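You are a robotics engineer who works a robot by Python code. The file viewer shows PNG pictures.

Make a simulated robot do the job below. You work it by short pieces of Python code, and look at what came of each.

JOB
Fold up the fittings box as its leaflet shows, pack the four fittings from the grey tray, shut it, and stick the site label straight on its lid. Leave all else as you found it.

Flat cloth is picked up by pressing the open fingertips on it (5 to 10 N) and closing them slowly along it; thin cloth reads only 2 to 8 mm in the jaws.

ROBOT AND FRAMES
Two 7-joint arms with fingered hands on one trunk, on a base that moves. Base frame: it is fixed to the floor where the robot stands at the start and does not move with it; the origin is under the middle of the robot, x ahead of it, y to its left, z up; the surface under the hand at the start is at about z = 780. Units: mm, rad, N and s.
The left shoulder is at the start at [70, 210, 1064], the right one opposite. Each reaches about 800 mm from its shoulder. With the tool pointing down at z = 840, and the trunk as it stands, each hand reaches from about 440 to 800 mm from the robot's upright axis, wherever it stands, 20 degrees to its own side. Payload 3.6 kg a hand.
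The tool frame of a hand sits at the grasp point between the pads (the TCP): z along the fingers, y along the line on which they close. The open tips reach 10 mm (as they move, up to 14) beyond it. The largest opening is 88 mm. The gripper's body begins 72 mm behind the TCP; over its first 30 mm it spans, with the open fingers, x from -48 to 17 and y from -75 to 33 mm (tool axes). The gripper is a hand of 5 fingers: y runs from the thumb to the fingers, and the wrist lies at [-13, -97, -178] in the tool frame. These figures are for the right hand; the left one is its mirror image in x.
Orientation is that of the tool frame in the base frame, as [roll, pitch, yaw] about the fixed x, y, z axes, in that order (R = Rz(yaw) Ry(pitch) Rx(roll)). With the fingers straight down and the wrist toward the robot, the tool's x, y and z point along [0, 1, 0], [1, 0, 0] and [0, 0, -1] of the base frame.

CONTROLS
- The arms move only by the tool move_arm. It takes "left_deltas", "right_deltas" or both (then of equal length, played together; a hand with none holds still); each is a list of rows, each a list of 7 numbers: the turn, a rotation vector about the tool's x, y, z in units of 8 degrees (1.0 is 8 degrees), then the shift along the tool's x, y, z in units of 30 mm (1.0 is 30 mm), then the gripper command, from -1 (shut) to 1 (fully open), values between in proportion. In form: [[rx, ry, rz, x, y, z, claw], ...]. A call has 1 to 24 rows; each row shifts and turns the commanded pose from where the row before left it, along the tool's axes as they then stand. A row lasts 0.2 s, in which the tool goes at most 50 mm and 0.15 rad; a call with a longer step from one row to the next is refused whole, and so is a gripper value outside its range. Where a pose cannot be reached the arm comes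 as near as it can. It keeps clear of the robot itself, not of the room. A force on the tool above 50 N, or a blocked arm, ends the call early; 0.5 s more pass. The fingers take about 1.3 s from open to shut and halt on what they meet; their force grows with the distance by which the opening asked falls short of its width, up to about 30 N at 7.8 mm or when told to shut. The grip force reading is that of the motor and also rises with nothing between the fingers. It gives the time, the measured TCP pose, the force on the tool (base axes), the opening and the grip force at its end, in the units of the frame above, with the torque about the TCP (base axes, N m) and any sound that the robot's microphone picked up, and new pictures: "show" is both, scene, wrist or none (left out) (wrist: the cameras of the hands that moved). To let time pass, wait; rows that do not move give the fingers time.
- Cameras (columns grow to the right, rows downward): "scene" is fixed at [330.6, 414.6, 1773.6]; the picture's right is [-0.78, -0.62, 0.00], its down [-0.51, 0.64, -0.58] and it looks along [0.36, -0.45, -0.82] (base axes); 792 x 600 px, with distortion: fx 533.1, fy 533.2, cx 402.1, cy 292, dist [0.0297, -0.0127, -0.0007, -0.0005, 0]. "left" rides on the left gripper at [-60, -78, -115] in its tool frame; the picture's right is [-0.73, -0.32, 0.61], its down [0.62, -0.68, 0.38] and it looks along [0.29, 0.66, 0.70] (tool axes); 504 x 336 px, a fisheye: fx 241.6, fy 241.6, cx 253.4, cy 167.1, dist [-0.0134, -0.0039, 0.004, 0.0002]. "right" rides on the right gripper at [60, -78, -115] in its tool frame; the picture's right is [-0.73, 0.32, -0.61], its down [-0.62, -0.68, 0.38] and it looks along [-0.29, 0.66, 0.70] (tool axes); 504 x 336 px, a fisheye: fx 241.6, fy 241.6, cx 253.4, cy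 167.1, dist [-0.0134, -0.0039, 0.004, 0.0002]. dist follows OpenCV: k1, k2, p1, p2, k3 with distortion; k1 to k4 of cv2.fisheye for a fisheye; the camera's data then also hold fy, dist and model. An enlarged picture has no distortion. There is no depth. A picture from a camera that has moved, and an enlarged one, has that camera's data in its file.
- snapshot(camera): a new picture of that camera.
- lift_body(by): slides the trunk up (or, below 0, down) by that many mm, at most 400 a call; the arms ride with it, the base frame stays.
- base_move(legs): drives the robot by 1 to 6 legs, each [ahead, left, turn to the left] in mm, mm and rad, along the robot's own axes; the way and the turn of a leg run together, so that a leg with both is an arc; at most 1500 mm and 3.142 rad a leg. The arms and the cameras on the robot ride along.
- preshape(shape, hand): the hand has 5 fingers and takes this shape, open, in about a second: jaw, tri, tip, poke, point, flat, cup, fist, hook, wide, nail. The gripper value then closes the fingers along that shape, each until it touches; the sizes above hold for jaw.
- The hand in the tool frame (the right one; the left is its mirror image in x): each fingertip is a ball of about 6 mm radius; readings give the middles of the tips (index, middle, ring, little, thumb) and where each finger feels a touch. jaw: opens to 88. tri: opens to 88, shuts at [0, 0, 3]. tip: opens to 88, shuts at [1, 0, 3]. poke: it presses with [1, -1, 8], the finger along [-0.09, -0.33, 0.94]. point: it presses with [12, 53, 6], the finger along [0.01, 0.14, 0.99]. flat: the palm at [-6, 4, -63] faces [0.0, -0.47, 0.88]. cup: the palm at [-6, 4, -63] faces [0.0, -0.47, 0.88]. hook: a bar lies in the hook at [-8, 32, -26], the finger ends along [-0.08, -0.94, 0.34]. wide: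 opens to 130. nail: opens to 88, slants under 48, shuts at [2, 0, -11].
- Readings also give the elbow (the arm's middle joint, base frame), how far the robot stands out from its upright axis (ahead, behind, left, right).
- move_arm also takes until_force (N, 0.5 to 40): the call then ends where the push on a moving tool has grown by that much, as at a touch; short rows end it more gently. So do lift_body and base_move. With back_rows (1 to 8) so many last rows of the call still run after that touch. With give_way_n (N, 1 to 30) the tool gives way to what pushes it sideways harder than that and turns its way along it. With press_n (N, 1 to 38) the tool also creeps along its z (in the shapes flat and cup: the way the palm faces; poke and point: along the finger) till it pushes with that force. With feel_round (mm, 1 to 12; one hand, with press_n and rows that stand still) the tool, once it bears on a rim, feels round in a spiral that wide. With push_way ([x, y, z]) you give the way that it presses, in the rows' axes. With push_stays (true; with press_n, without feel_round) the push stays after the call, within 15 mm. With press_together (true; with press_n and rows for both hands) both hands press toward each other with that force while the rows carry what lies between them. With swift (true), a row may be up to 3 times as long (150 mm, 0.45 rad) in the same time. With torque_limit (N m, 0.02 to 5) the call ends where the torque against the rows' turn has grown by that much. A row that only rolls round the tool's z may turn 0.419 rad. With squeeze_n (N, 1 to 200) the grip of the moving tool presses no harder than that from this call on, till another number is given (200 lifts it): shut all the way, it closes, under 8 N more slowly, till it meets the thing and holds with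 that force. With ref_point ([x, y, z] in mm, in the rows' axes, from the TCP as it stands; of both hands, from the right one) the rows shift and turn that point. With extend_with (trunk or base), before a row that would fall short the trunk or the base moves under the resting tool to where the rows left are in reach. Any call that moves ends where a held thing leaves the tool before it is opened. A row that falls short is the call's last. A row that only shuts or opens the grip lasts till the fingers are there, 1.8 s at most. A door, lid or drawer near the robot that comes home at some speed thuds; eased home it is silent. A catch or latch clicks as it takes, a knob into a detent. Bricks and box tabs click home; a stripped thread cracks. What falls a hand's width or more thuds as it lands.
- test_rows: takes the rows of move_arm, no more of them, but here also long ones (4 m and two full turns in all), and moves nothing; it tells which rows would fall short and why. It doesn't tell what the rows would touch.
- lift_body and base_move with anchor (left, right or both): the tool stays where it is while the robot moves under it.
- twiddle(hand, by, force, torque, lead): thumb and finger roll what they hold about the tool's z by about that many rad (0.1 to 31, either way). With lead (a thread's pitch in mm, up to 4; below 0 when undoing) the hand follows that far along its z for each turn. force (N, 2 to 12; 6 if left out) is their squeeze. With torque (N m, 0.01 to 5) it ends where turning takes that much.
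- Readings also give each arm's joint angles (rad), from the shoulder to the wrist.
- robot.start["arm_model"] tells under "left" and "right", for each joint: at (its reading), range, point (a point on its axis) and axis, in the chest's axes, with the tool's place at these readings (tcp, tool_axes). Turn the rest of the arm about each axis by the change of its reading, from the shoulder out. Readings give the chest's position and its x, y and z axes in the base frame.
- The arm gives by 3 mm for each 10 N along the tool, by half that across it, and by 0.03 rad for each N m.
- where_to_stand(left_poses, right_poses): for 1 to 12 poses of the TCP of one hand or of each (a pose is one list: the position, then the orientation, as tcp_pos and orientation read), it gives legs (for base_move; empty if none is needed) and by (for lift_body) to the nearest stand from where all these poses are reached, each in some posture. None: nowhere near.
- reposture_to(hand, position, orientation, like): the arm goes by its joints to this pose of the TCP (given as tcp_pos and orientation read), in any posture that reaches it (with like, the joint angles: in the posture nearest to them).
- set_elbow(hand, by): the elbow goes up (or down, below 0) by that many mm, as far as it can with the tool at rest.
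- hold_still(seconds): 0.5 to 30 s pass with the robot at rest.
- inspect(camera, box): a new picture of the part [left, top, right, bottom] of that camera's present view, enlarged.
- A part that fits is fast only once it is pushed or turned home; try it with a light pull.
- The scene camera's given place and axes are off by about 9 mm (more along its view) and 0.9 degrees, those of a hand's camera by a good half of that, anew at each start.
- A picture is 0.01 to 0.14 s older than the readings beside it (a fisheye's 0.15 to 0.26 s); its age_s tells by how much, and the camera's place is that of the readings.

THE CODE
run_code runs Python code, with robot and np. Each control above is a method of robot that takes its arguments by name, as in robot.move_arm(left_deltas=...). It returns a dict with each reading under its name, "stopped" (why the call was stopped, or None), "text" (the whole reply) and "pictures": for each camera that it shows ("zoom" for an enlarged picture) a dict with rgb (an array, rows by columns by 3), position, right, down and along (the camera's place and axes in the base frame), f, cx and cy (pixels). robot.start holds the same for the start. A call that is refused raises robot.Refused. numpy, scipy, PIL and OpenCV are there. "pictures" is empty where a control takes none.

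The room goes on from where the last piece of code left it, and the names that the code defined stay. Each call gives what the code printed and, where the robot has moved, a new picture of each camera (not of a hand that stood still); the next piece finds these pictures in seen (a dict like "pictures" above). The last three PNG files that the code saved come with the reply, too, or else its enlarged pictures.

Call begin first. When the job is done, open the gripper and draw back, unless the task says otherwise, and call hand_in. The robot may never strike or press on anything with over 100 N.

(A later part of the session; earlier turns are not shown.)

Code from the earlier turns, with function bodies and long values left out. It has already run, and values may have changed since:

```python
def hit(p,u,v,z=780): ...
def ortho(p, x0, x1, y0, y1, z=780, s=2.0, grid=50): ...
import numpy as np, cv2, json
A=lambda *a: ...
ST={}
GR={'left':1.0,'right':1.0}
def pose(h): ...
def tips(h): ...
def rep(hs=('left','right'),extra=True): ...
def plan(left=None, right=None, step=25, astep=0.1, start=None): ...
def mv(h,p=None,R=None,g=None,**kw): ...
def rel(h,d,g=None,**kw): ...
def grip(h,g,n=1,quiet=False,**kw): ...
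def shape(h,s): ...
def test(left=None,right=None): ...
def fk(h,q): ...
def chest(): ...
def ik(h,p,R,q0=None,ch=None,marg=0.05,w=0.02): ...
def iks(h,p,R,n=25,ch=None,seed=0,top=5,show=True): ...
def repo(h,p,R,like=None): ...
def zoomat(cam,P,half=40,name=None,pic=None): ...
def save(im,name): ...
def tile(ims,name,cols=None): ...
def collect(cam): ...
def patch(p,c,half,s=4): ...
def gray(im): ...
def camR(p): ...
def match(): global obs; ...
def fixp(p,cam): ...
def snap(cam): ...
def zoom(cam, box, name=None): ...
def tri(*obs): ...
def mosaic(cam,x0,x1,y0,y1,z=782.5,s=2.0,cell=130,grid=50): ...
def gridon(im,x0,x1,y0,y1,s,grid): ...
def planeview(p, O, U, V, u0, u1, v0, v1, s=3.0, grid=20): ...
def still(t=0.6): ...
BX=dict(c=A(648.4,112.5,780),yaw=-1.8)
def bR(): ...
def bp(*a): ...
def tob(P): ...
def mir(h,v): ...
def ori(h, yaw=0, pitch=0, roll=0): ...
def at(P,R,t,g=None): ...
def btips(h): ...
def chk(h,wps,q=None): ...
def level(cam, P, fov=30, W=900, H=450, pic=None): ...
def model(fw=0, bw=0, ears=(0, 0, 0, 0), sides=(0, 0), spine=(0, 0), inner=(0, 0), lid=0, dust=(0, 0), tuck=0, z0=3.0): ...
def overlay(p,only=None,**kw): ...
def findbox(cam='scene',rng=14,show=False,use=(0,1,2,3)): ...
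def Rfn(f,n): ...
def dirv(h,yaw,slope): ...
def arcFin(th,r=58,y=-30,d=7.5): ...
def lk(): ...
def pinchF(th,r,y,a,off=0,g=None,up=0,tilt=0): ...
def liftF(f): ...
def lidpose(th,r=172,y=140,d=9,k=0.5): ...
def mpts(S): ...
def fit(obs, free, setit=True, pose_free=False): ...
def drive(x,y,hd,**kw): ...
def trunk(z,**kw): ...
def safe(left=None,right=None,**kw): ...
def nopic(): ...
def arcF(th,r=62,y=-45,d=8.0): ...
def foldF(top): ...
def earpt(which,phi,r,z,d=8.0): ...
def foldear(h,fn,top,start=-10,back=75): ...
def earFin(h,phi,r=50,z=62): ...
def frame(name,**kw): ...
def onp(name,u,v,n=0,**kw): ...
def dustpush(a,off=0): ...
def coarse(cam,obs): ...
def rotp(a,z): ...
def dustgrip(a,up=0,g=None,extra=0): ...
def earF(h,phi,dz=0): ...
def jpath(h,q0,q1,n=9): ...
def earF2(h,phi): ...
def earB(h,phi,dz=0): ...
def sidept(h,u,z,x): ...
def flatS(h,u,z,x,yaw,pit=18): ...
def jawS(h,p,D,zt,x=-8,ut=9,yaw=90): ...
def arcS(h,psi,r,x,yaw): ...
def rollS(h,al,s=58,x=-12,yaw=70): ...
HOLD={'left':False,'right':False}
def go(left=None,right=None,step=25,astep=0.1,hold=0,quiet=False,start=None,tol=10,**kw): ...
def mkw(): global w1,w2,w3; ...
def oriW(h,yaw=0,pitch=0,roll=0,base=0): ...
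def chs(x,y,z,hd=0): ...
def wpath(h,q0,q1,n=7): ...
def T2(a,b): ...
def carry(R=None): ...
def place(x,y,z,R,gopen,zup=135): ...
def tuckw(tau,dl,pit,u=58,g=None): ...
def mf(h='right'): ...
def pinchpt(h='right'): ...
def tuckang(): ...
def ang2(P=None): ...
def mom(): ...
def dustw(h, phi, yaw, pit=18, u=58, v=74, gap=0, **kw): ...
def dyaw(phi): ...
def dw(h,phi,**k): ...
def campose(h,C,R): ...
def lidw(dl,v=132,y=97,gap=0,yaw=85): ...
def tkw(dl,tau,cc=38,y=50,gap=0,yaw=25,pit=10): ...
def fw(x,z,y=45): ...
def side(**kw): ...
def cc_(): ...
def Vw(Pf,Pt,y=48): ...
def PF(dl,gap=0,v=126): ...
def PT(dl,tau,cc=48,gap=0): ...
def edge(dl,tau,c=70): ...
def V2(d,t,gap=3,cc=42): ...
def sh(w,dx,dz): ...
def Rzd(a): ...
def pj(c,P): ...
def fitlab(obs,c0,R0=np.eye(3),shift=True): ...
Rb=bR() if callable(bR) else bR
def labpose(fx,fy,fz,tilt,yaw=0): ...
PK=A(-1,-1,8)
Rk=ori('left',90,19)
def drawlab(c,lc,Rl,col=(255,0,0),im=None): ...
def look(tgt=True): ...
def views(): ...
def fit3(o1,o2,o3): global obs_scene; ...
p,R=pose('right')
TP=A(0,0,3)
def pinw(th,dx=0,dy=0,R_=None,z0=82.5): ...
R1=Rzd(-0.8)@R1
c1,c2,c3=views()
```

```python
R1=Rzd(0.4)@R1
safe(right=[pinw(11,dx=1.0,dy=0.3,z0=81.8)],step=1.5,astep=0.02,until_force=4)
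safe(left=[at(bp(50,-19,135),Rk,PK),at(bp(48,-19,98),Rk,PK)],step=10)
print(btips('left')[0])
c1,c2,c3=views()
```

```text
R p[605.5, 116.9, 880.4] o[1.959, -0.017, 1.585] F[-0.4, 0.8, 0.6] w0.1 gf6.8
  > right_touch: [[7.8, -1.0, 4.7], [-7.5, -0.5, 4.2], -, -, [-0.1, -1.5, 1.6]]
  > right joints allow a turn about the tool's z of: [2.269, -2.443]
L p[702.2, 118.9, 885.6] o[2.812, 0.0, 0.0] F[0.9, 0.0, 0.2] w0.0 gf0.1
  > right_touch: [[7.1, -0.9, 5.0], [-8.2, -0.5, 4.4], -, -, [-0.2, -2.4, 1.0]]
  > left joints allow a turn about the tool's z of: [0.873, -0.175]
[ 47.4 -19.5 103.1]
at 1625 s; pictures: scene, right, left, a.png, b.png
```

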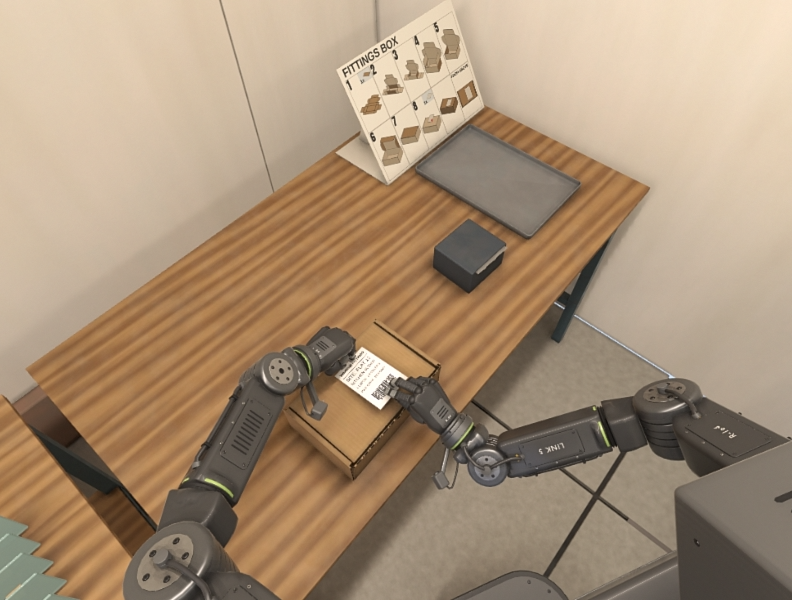

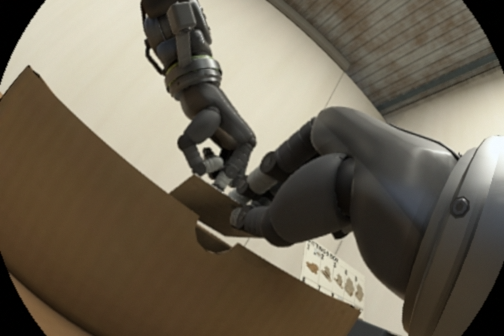

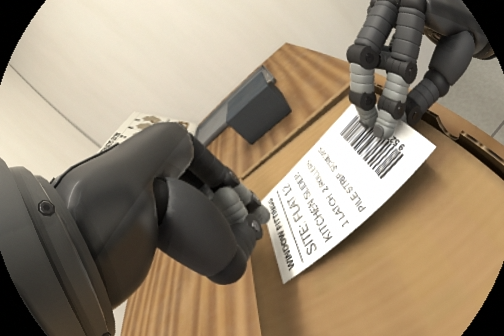

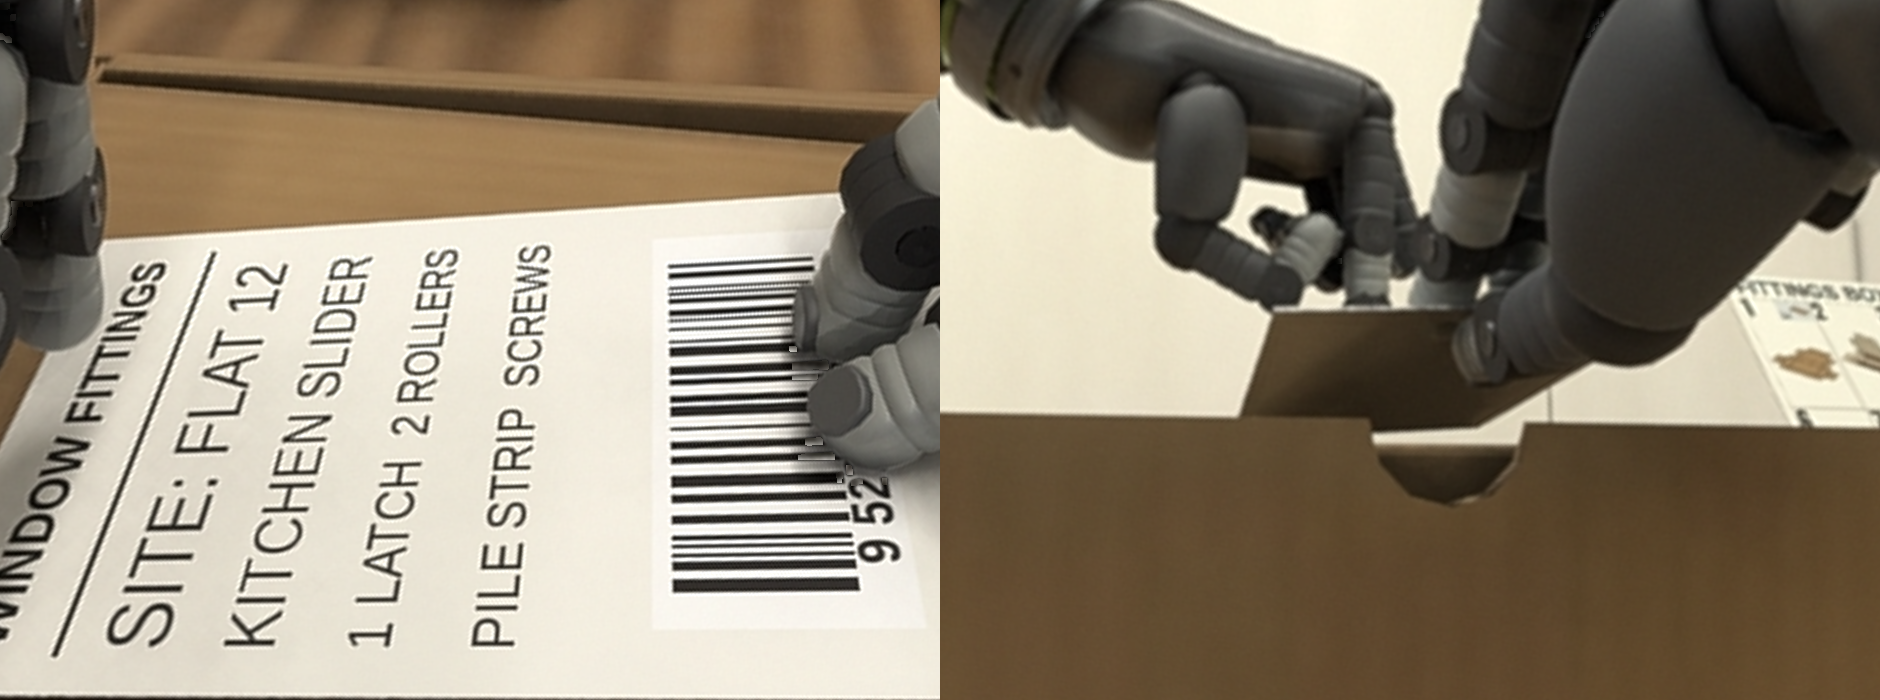

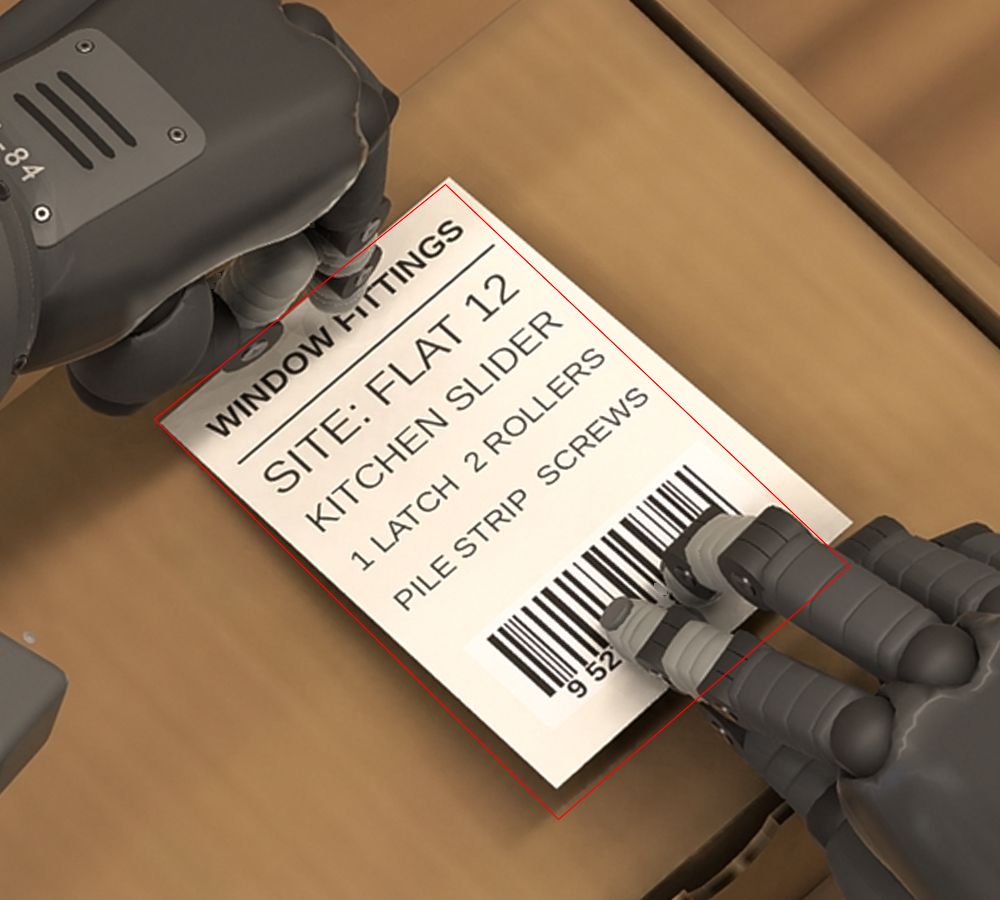

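```python
r=safe(left=[at(bp(47,-19,88),Rk,PK)],step=2,until_force=1.5)
print(btips('left')[0])
r=robot.move_arm(left_deltas=[[0,0,0,0,0,0,GR['left']]]*8,press_n=2.5,push_stays=True); rep(r)
still(0.6); print(btips('left')[0],mf('left'),mf('right'))
c1,c2,c3=views()
```

```text
L p[701.1, 119.4, 877.1] o[2.811, 0.0, 0.006] F[-0.3, 0.2, 0.1] w0.0 gf0.0
  > right_touch: [[6.7, -0.5, 5.1], [-8.8, 0.2, 4.3], -, -, [-0.4, -1.0, 1.5]]
  > left joints allow a turn about the tool's z of: [0.873, -0.175]
[ 46.4 -19.   94.6]
Traceback (most recent call last):
  File "code233", line 4, in <module>
    r=robot.move_arm(left_deltas=[[0,0,0,0,0,0,GR['left']]]*8,press_n=2.5,push_stays=True); rep(r)
                                                                                            ~~~^^^
KeyError: 'stopped_tcp_pos'
at 1629 s; pictures: scene, left
```

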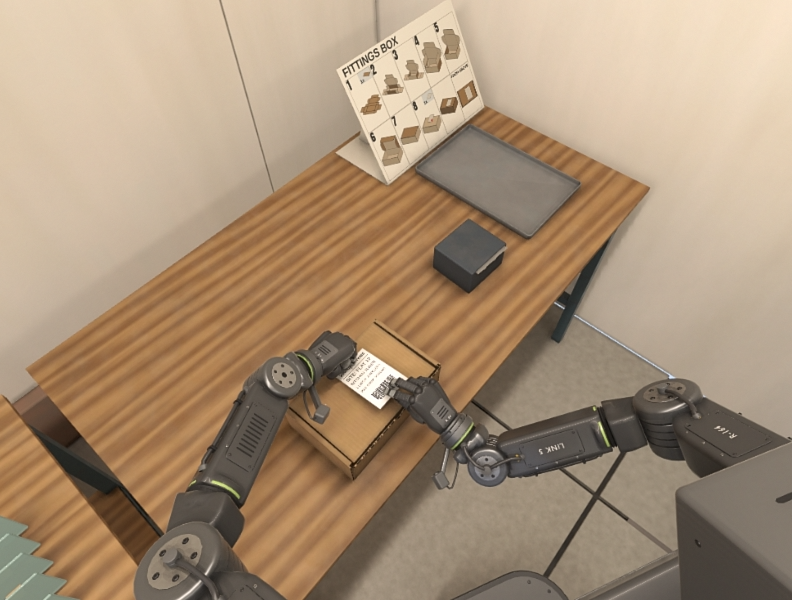

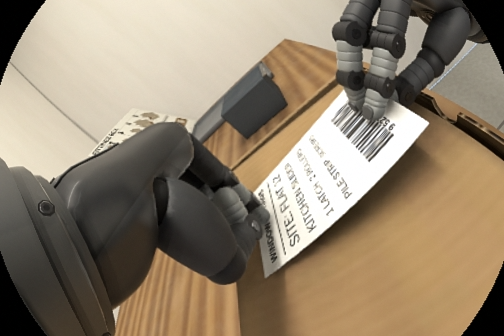

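```python
print(r['text'][:900])
still(0.6); print(btips('left')[0],mf('left'),mf('right'), ST.get('left_still pressing with'))
c1,c2,c3=views()
```

```text
t: 1628.5
left_tcp_pos: [702.8, 116.8, 870.4]
left_orientation: [2.809, 0.002, 0.007]
left_force: [0.5, 0.0, 2.9]
left_mean force: [-0.01, 0.12, 0.8]
left_still pressing with: 2.5
left_moment: [-0.03, 0.03, -0.02]
left_grip_width: 0.0
left_gripper_force: 0.0
left_shape: poke
left_fingertips: [[-1.7, 1.3, 3.1], [7.2, -3.5, -39.6], [20.8, -6.0, -46.4], [32.4, -7.1, -51.8], [-4.9, -2.9, -35.2]]
left_touch: [[-4.1, 3.6, 9.2], -, -, -, -]
left_joint angles: [1.056, 0.698, -1.433, 1.243, 2.157, -0.52, -1.124]
left_elbow: [557.1, 497.9, 1105.8]
right_tcp_pos: [605.4, 116.6, 880.5]
right_orientation: [1.958, -0.017, 1.585]
right_force: [-0.3, -0.6, 0.1]
right_mean force: [0.08, -0.22, 0.18]
right_moment: [0.01, -0.02, -0.01]
right_grip_width: 0.1
right_gripper_force: 6.9
right_shape: tri
right_fingertips: [[7.7, 3.3, 3.9], [-7.1, 3.9, 3.8], [-21.6, -4.2, -55.1], [-31.7, -5.0, -58.4], [1.5, -6.0,
[ 47.7 -20.2  87.4] [ 0.94 -1.01  2.99] [0.07 0.16 0.04] 2.5
at 1630 s; pictures: scene, a.png, b.png
```

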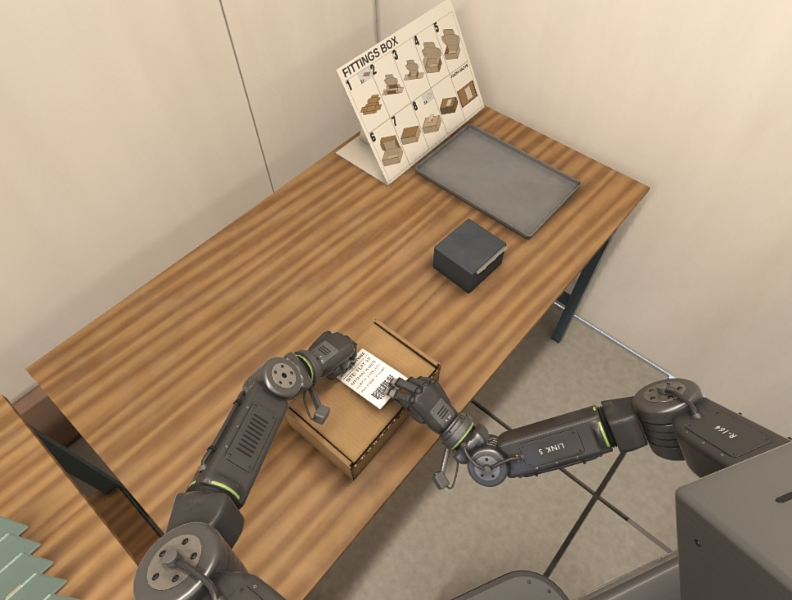

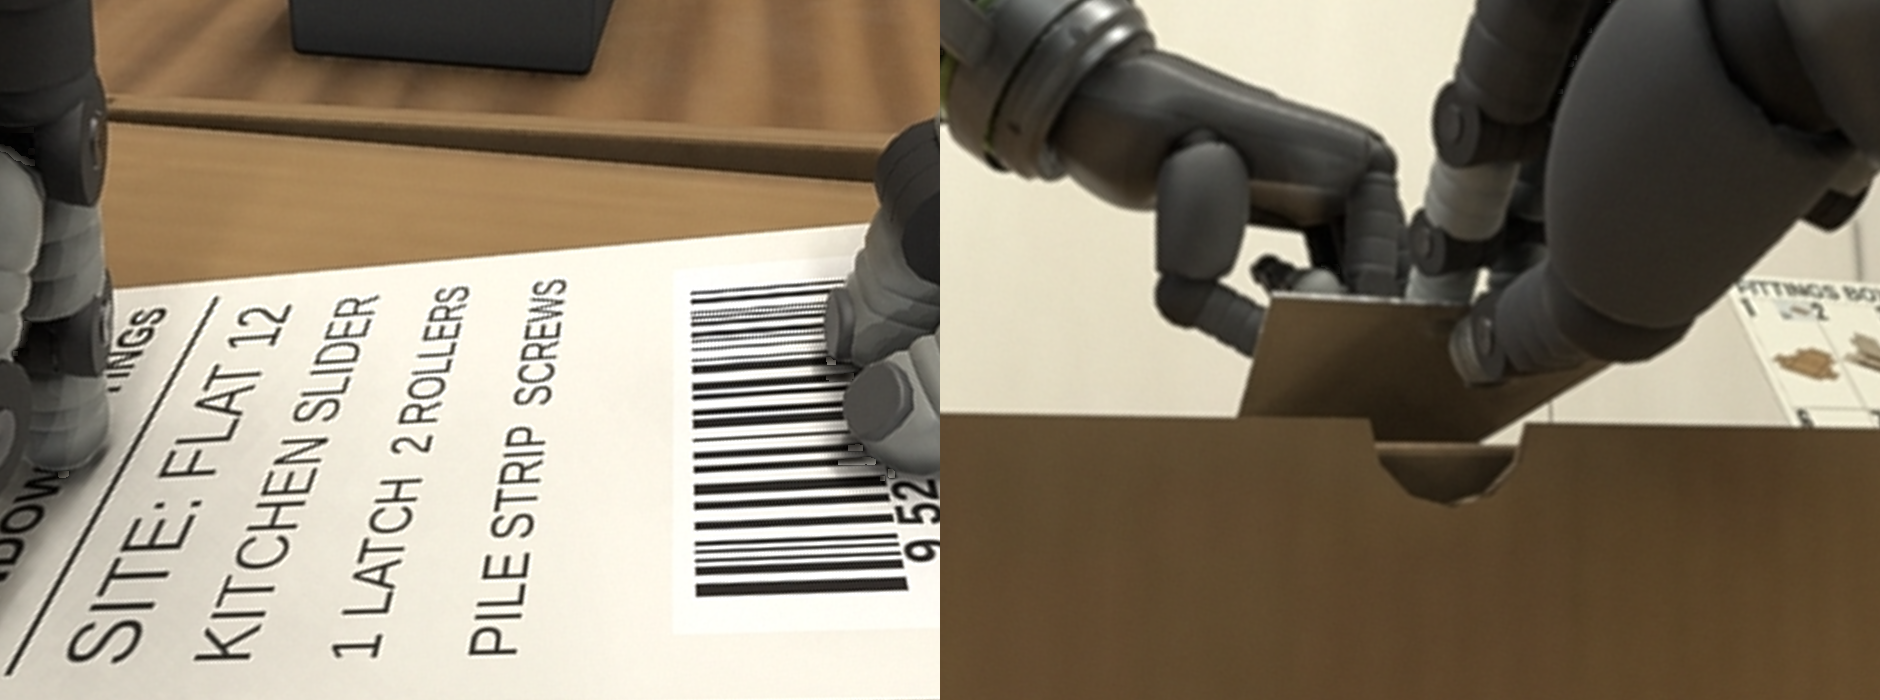

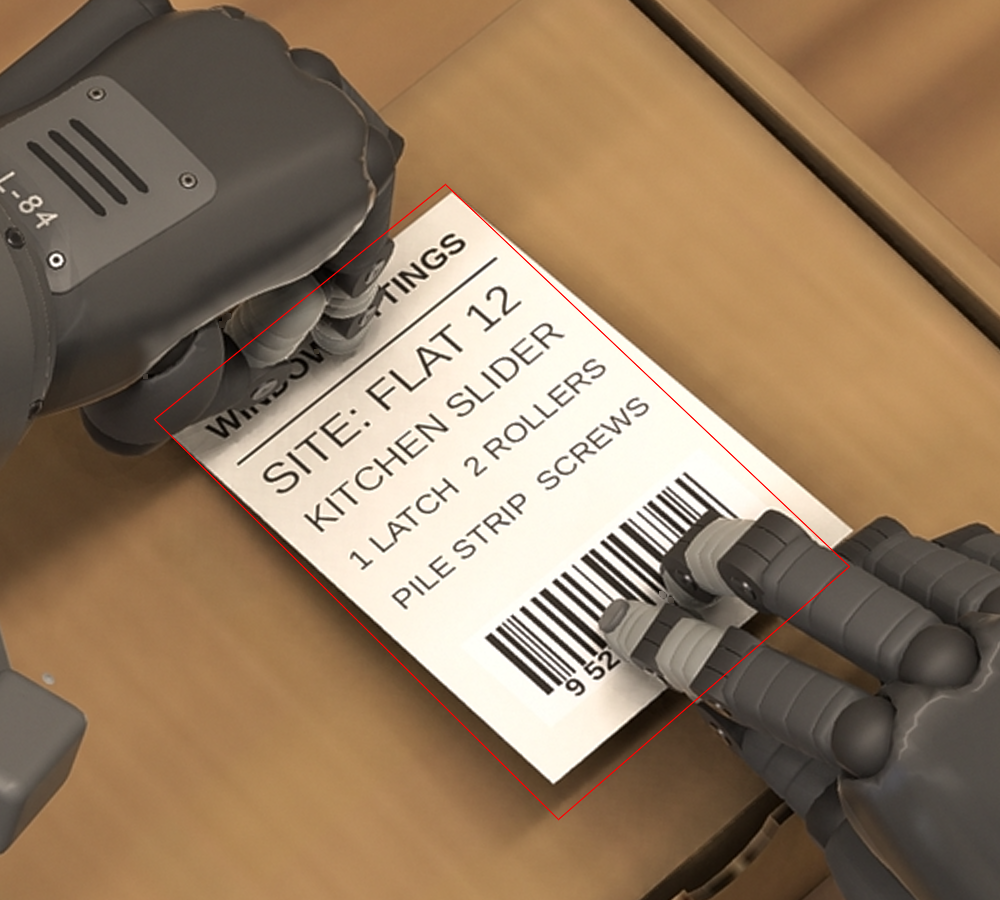

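```python
p,R=pose('right')
go(right=[(p+A(0,-1.7,0),Rzd(0.9)@R)],step=1,astep=0.01)
still(0.4)
def rule(c):
    # yaw from the printed rule line, found as dark pixels near its expected place
    o=ortho(c,BX['c'][0]-70,BX['c'][0]+70,BX['c'][1]-75,BX['c'][1]+40,z=862,s=6,grid=1000); return o
c3=level('scene',bp(0,-19,100),fov=11,W=1000,H=900); save(drawlab(c3,bp(0,-19,81.5),Rb),'b.png')
print(btips('left')[0],mf('left'),mf('right'), ST.get('left_still pressing with'))
```

```text
R p[604.8, 114.6, 881.1] o[1.957, -0.019, 1.605] F[-0.2, 1.1, -1.5] w0.1 gf6.8
  > left_still pressing with: 2.5
  > left_touch: [[-3.8, 3.6, 9.2], -, -, -, -]
  > right_touch: [[8.5, -1.2, 3.9], [-7.4, -0.7, 3.7], -, -, [0.3, -1.8, 2.2]]
  > right joints allow a turn about the tool's z of: [2.269, -2.269]
Traceback (most recent call last):
  File "code235", line 4, in <module>
    still(0.4)
    ~~~~~^^^^^
Refused: 0.4 is not a number from 0.5 to 30
at 1631 s; pictures: scene
```

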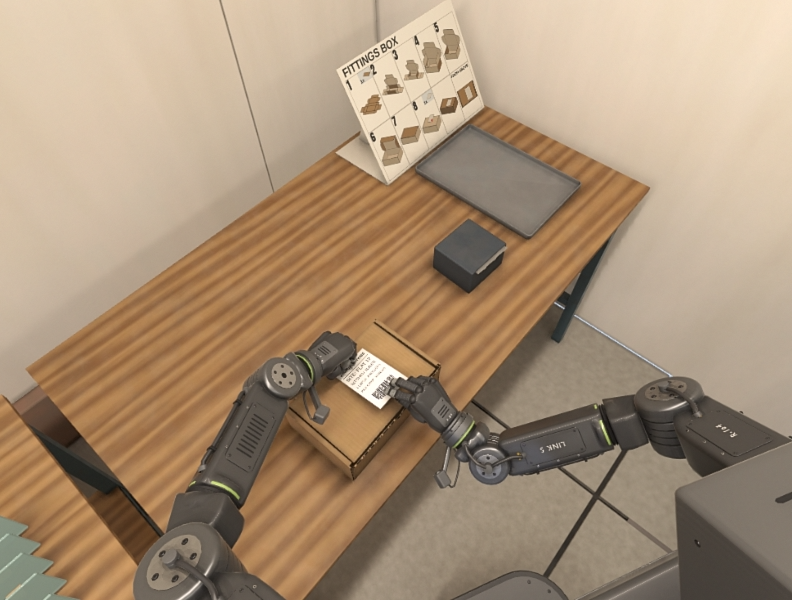

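```python
still(0.6)
c3=level('scene',bp(0,-19,100),fov=11,W=1000,H=900); save(drawlab(c3,bp(0,-19,81.5),Rb),'b.png')
print(btips('left')[0],mf('left'),mf('right'), ST.get('left_still pressing with'))
```

```text
[ 46.7 -20.9  87.3] [ 0.5  -0.38  3.08] [-0.76 -0.03  0.07] 2.5
at 1633 s; pictures: scene, b.png
```

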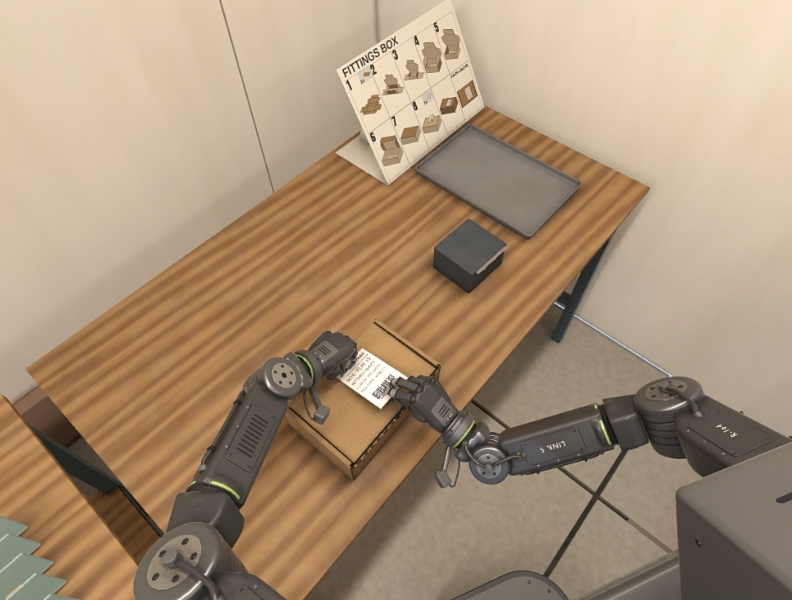

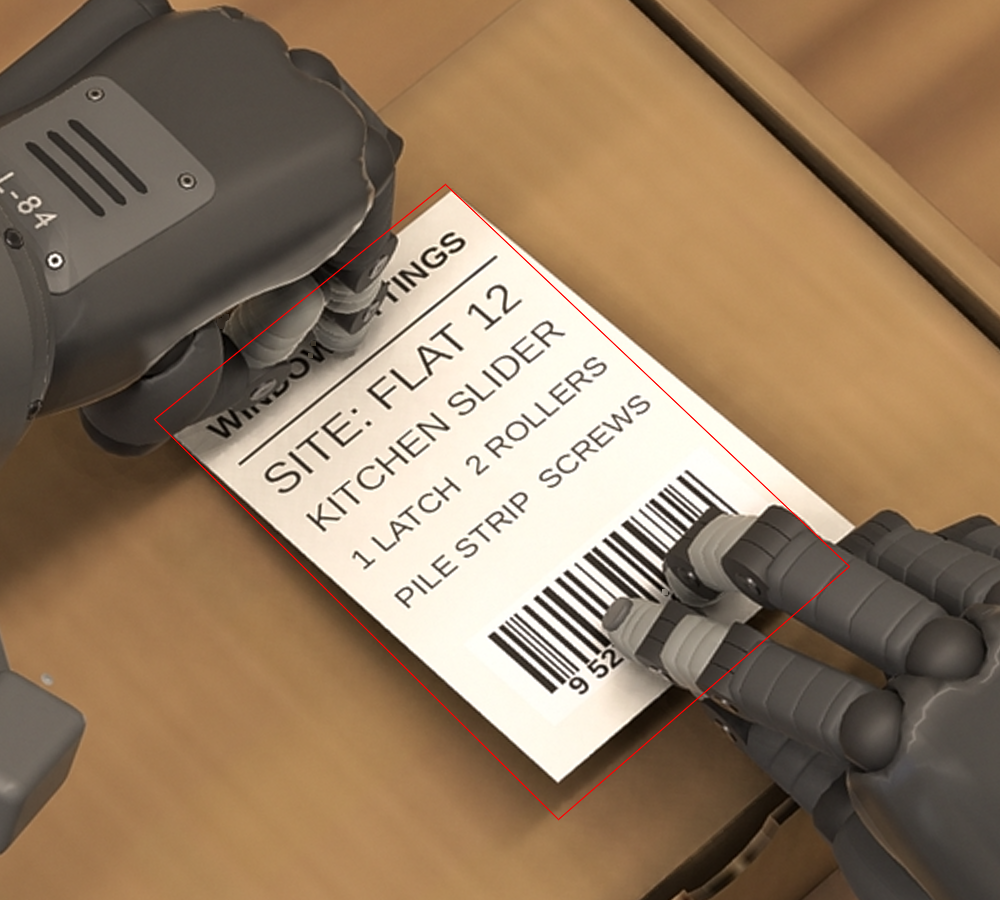

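```python
p,R=pose('right'); HOLD['right']=False
go(right=[(p+A(0,0,1.5),R,-0.9),(p+A(0,0,3),R,-0.78)],step=1,hold=2)
print(btips('right')[[0,1,4]], btips('left')[0])
c3=level('scene',bp(0,-19,100),fov=11,W=940,H=850); i1=drawlab(c3,bp(0,-19,81.5),Rb)
p,R=pose('right')
go(right=[(p+A(-22,0,0),R)],step=1.5)
still(0.8)
print(btips('right')[[0,1,4]],btips('left')[0],mf('left'),mf('right'), ST.get('heard'))
c3=level('scene',bp(0,-19,100),fov=11,W=940,H=850); tile([i1,drawlab(c3,bp(0,-19,81.5),Rb)],'b.png')
```

```text
R p[605.2, 116.8, 883.2] o[1.957, -0.017, 1.603] F[-0.3, -0.3, 0.6] w12.0 gf0.0
  > left_mean force: [0.13, 0.54, 2.9]
  > left_still pressing with: 2.5
  > left_touch: [[-4.1, 4.4, 9.4], -, -, -, -]
  > right_mean force: [-0.01, -0.2, -0.24]
  > right_touch: [-, -, -, -, [-0.2, -7.3, 1.0]]
  > right joints allow a turn about the tool's z of: [2.269, -2.269]
[[-40.7 -12.5 112.4]
 [-40.9 -26.3 112.3]
 [-50.9 -19.1  90.2]] [ 47.1 -21.2  88.3]
R p[584.8, 113.7, 883.2] o[1.959, -0.017, 1.603] F[0.5, -0.5, -0.2] w10.2 gf0.0
  > left_still pressing with: 2.5
  > left_touch: [[-3.6, 0.3, 7.0], -, -, -, -]
  > right joints allow a turn about the tool's z of: [2.269, -2.443]
[[-61.1 -15.4 112.4]
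 [-61.3 -29.3 112.3]
 [-70.6 -22.2  91.3]] [ 47.3 -17.1  85.8] [-0.24  0.3   2.82] [-0.21 -0.22 -0.11] None
at 1642 s; pictures: scene, right, left, b.png
```

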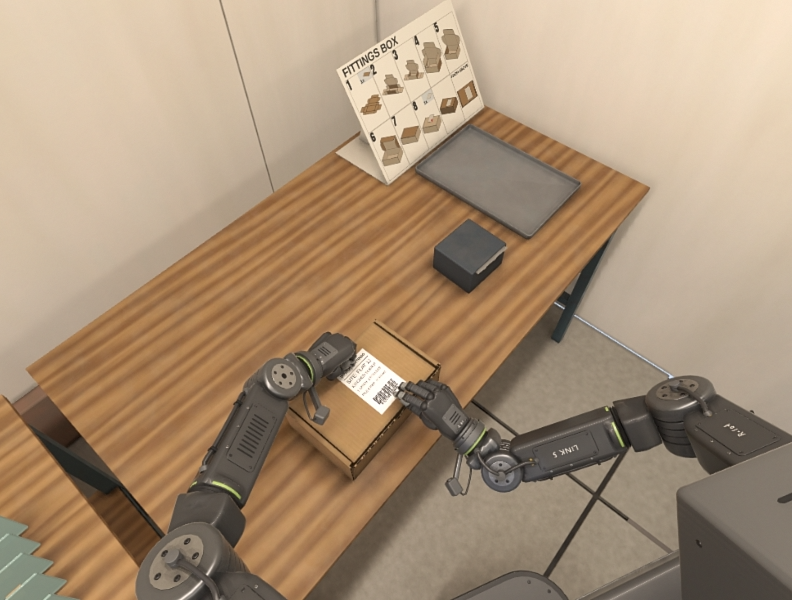

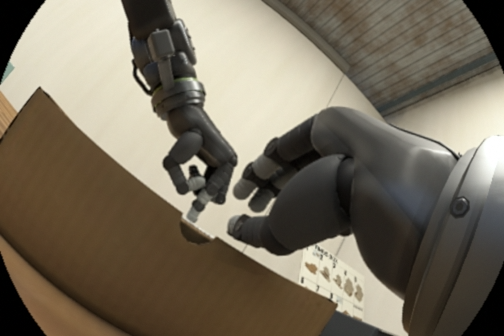

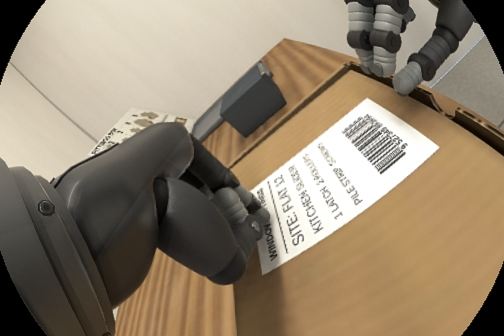

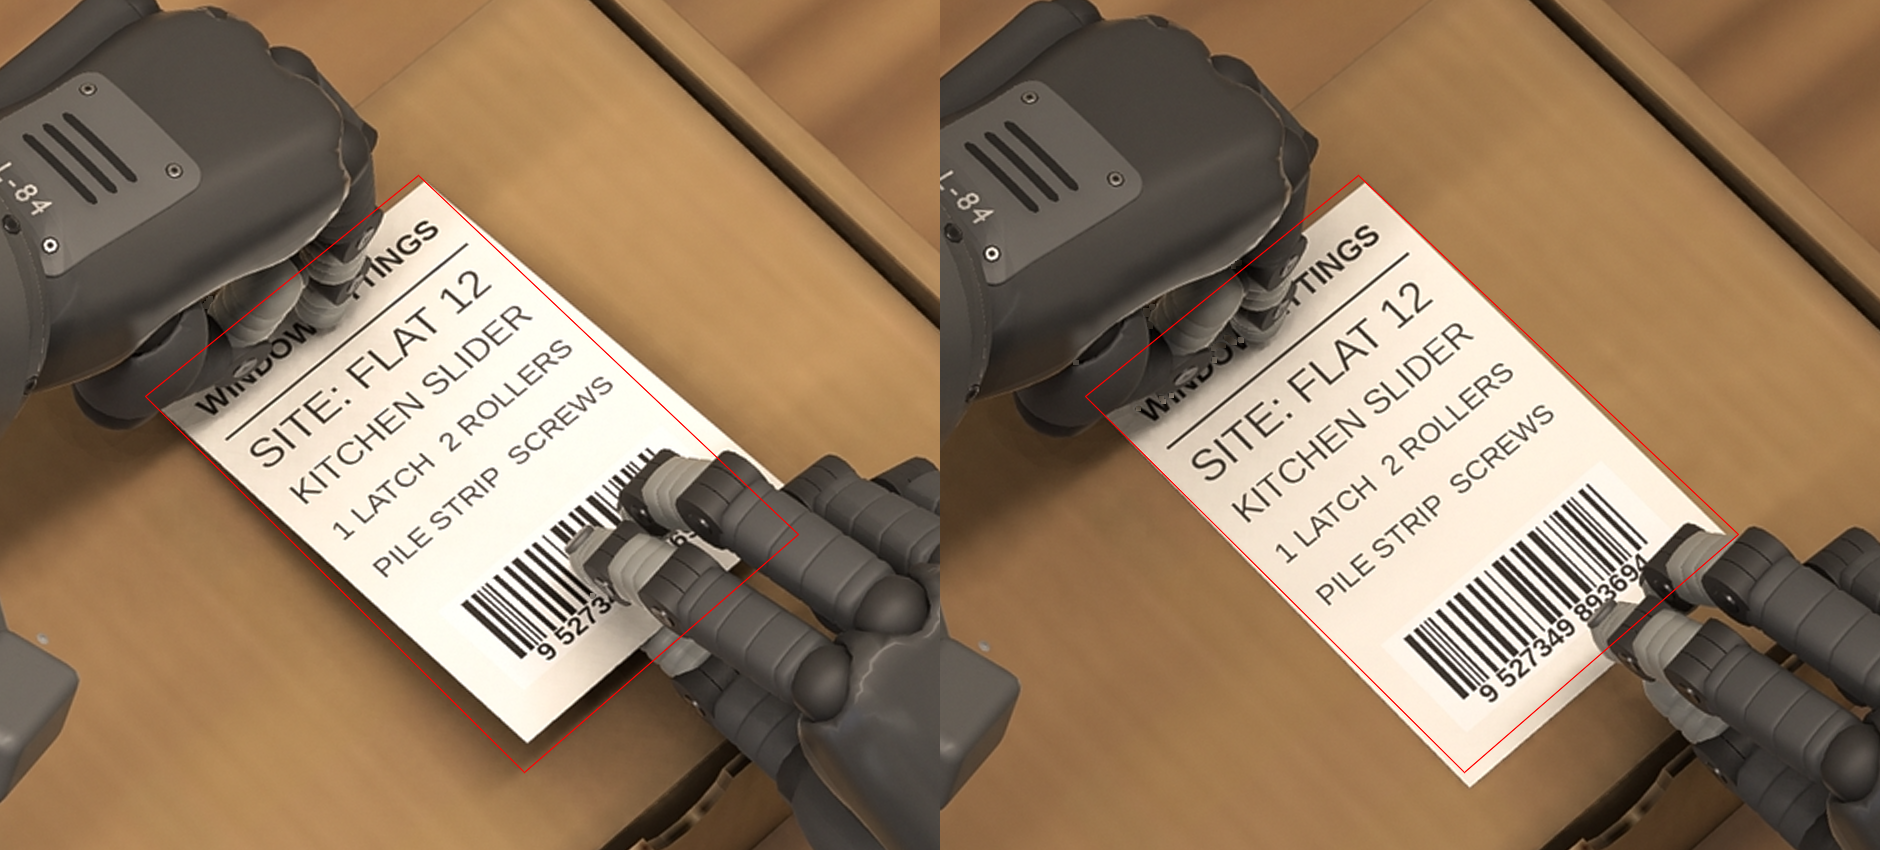

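```python
p,R=pose('right')
go(right=[(p+A(-15,0,12),R),(p+A(-45,-10,60),R)],step=8)
def pressL(n,rows=10):
    r=robot.move_arm(left_deltas=[[0,0,0,0,0,0,GR['left']]]*rows,press_n=n)
    ST.update({k:v for k,v in r.items() if k!='pictures'})
    print('press',n,'tip',btips('left')[0],'F',r['left_force'],r.get('left_mean force'),r.get('heard'),r['stopped'])
pressL(7,12)
def spot(x,y,n=7,rows=12):
    q=btips('left')[0]
    go(left=[at(bp(q[0],q[1],92),Rk,PK),at(bp(x,y,92),Rk,PK),at(bp(x,y,82),Rk,PK)],step=8,quiet=True)
    pressL(n,rows)
spot(0,-19,7,16)
c3=level('scene',bp(0,-5,80),fov=19,W=940,H=850); c2=level('right',bp(-60,-10,80),fov=70,W=940,H=850); tile([drawlab(c3,bp(0,-19,80),Rb),c2['rgb']],'b.png')
```

```text
R p[538.0, 104.3, 942.7] o[1.96, -0.017, 1.601] F[-0.2, -0.2, 0.1] w10.2 gf0.1
  > left_still pressing with: 2.5
  > left_touch: [[-2.1, 3.4, 9.1], -, -, -, -]
  > right joints allow a turn about the tool's z of: [2.094, -3.665]
press 7 tip [ 48.1 -22.2  84.8] F [-0.8, 0.0, 6.8] [0.12, 0.05, 6.11] None None
press 7 tip [ -1.5 -16.   83.1] F [-1.9, -1.4, 6.3] [-1.12, -0.51, 5.82] None None
at 1653 s; pictures: scene, right, left, b.png
```

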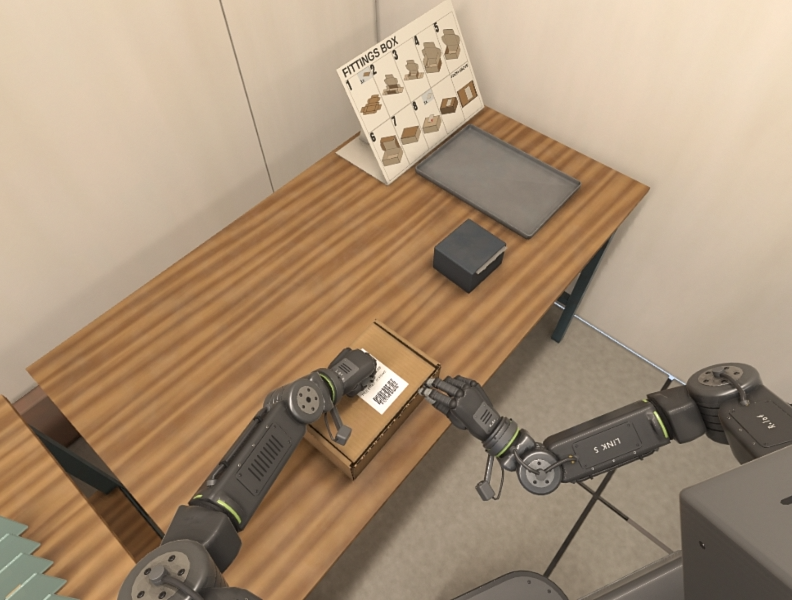

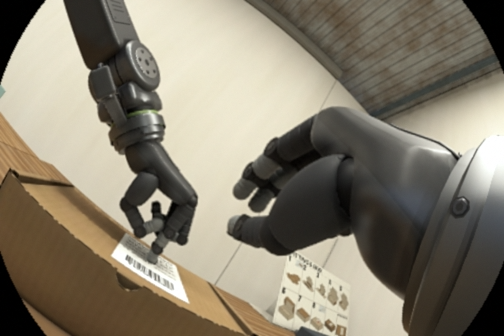

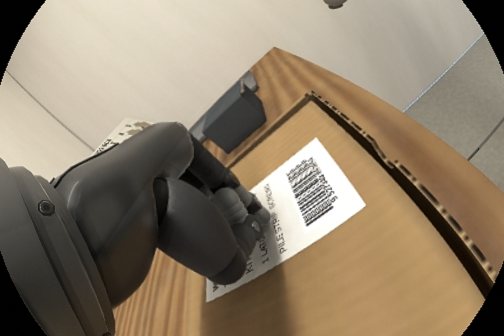

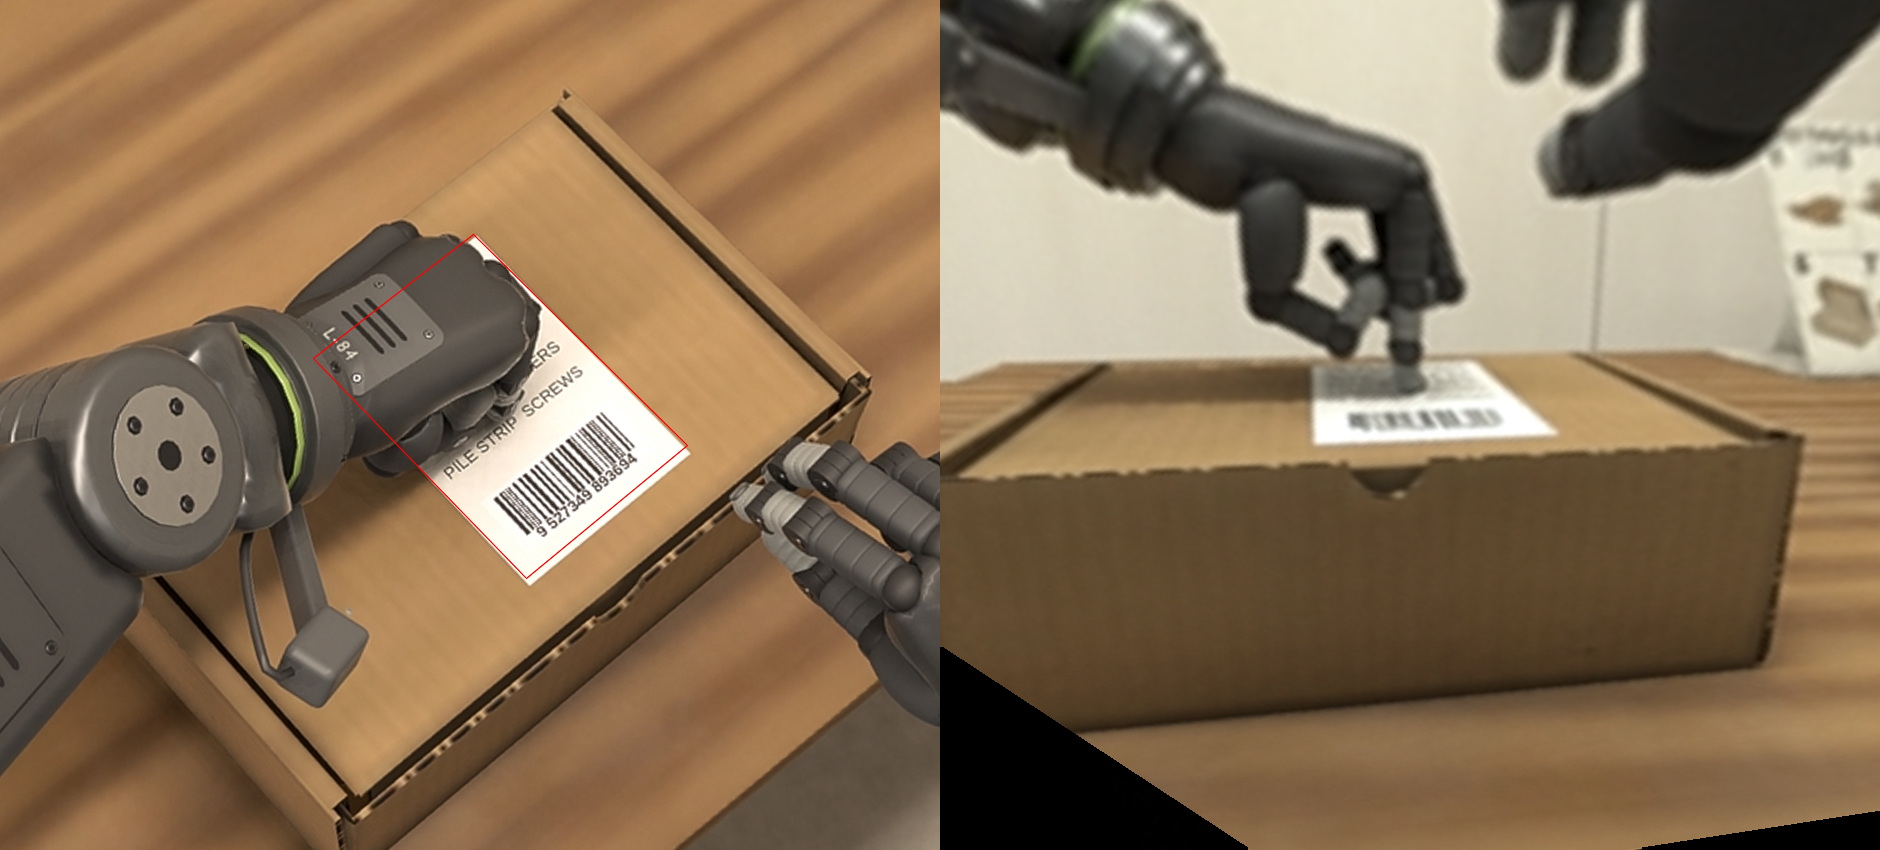

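```python
pressL(10,12)
def spot(x,y,n=7,rows=12):
    q=btips('left')[0]
    w=[at(bp(q[0],q[1],92),Rk,PK),at(bp(x,y,92),Rk,PK),at(bp(x,y,80.5+0.03*x),Rk,PK)]
    safe(left=w,step=8,quiet=True)
    pressL(n,rows)
for (x,y) in [(44,-44),(44,6),(0,6),(-44,6),(-44,-19),(-44,-44),(0,-44)]: spot(x,y,7,12)
q=btips('left')[0]
safe(left=[at(bp(q[0],q[1],110),Rk,PK),at(bp(60,60,190),Rk,PK)],step=12)
c3=level('scene',bp(0,-5,80),fov=19,W=940,H=850); c1=level('left',bp(0,0,80),fov=75,W=940,H=850); tile([drawlab(c3,bp(0,-19,80),Rb),c1['rgb']],'b.png')
```

```text
press 10 tip [ -1.5 -18.5  81.9] F [-2.6, 2.9, 10.5] [-2.69, 1.26, 9.3] None None
press 7 tip [ 43.5 -44.2  85.5] F [-1.0, -0.9, 6.6] [-1.35, 0.46, 7.18] None None
press 7 tip [43.8  6.6 85.5] F [-1.8, -0.9, 6.0] [-1.39, 0.47, 6.48] None None
press 7 tip [-0.5  9.9 84.8] F [-0.3, -2.8, 5.0] [-0.9, -0.47, 6.3] None None
press 7 tip [-43.5   7.9  82.7] F [1.6, 0.4, 5.8] [0.69, -0.04, 6.56] None None
press 7 tip [-47.  -20.8  82.4] F [-0.3, 0.2, 6.3] [-0.09, 0.45, 6.25] None None
press 7 tip [-45.3 -42.2  83.1] F [-1.7, -0.3, 9.5] [-1.83, 0.24, 6.27] None None
press 7 tip [ -1.1 -45.   84.5] F [0.4, -2.6, 5.0] [0.16, 0.29, 6.69] None None
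L p[712.2, 196.9, 976.7] o[2.815, -0.002, 0.001] F[0.4, 0.2, -0.5] w0.0 gf0.0
  > left joints allow a turn about the tool's z of: [0.873, -0.349]
at 1696 s; pictures: scene, left, b.png
```

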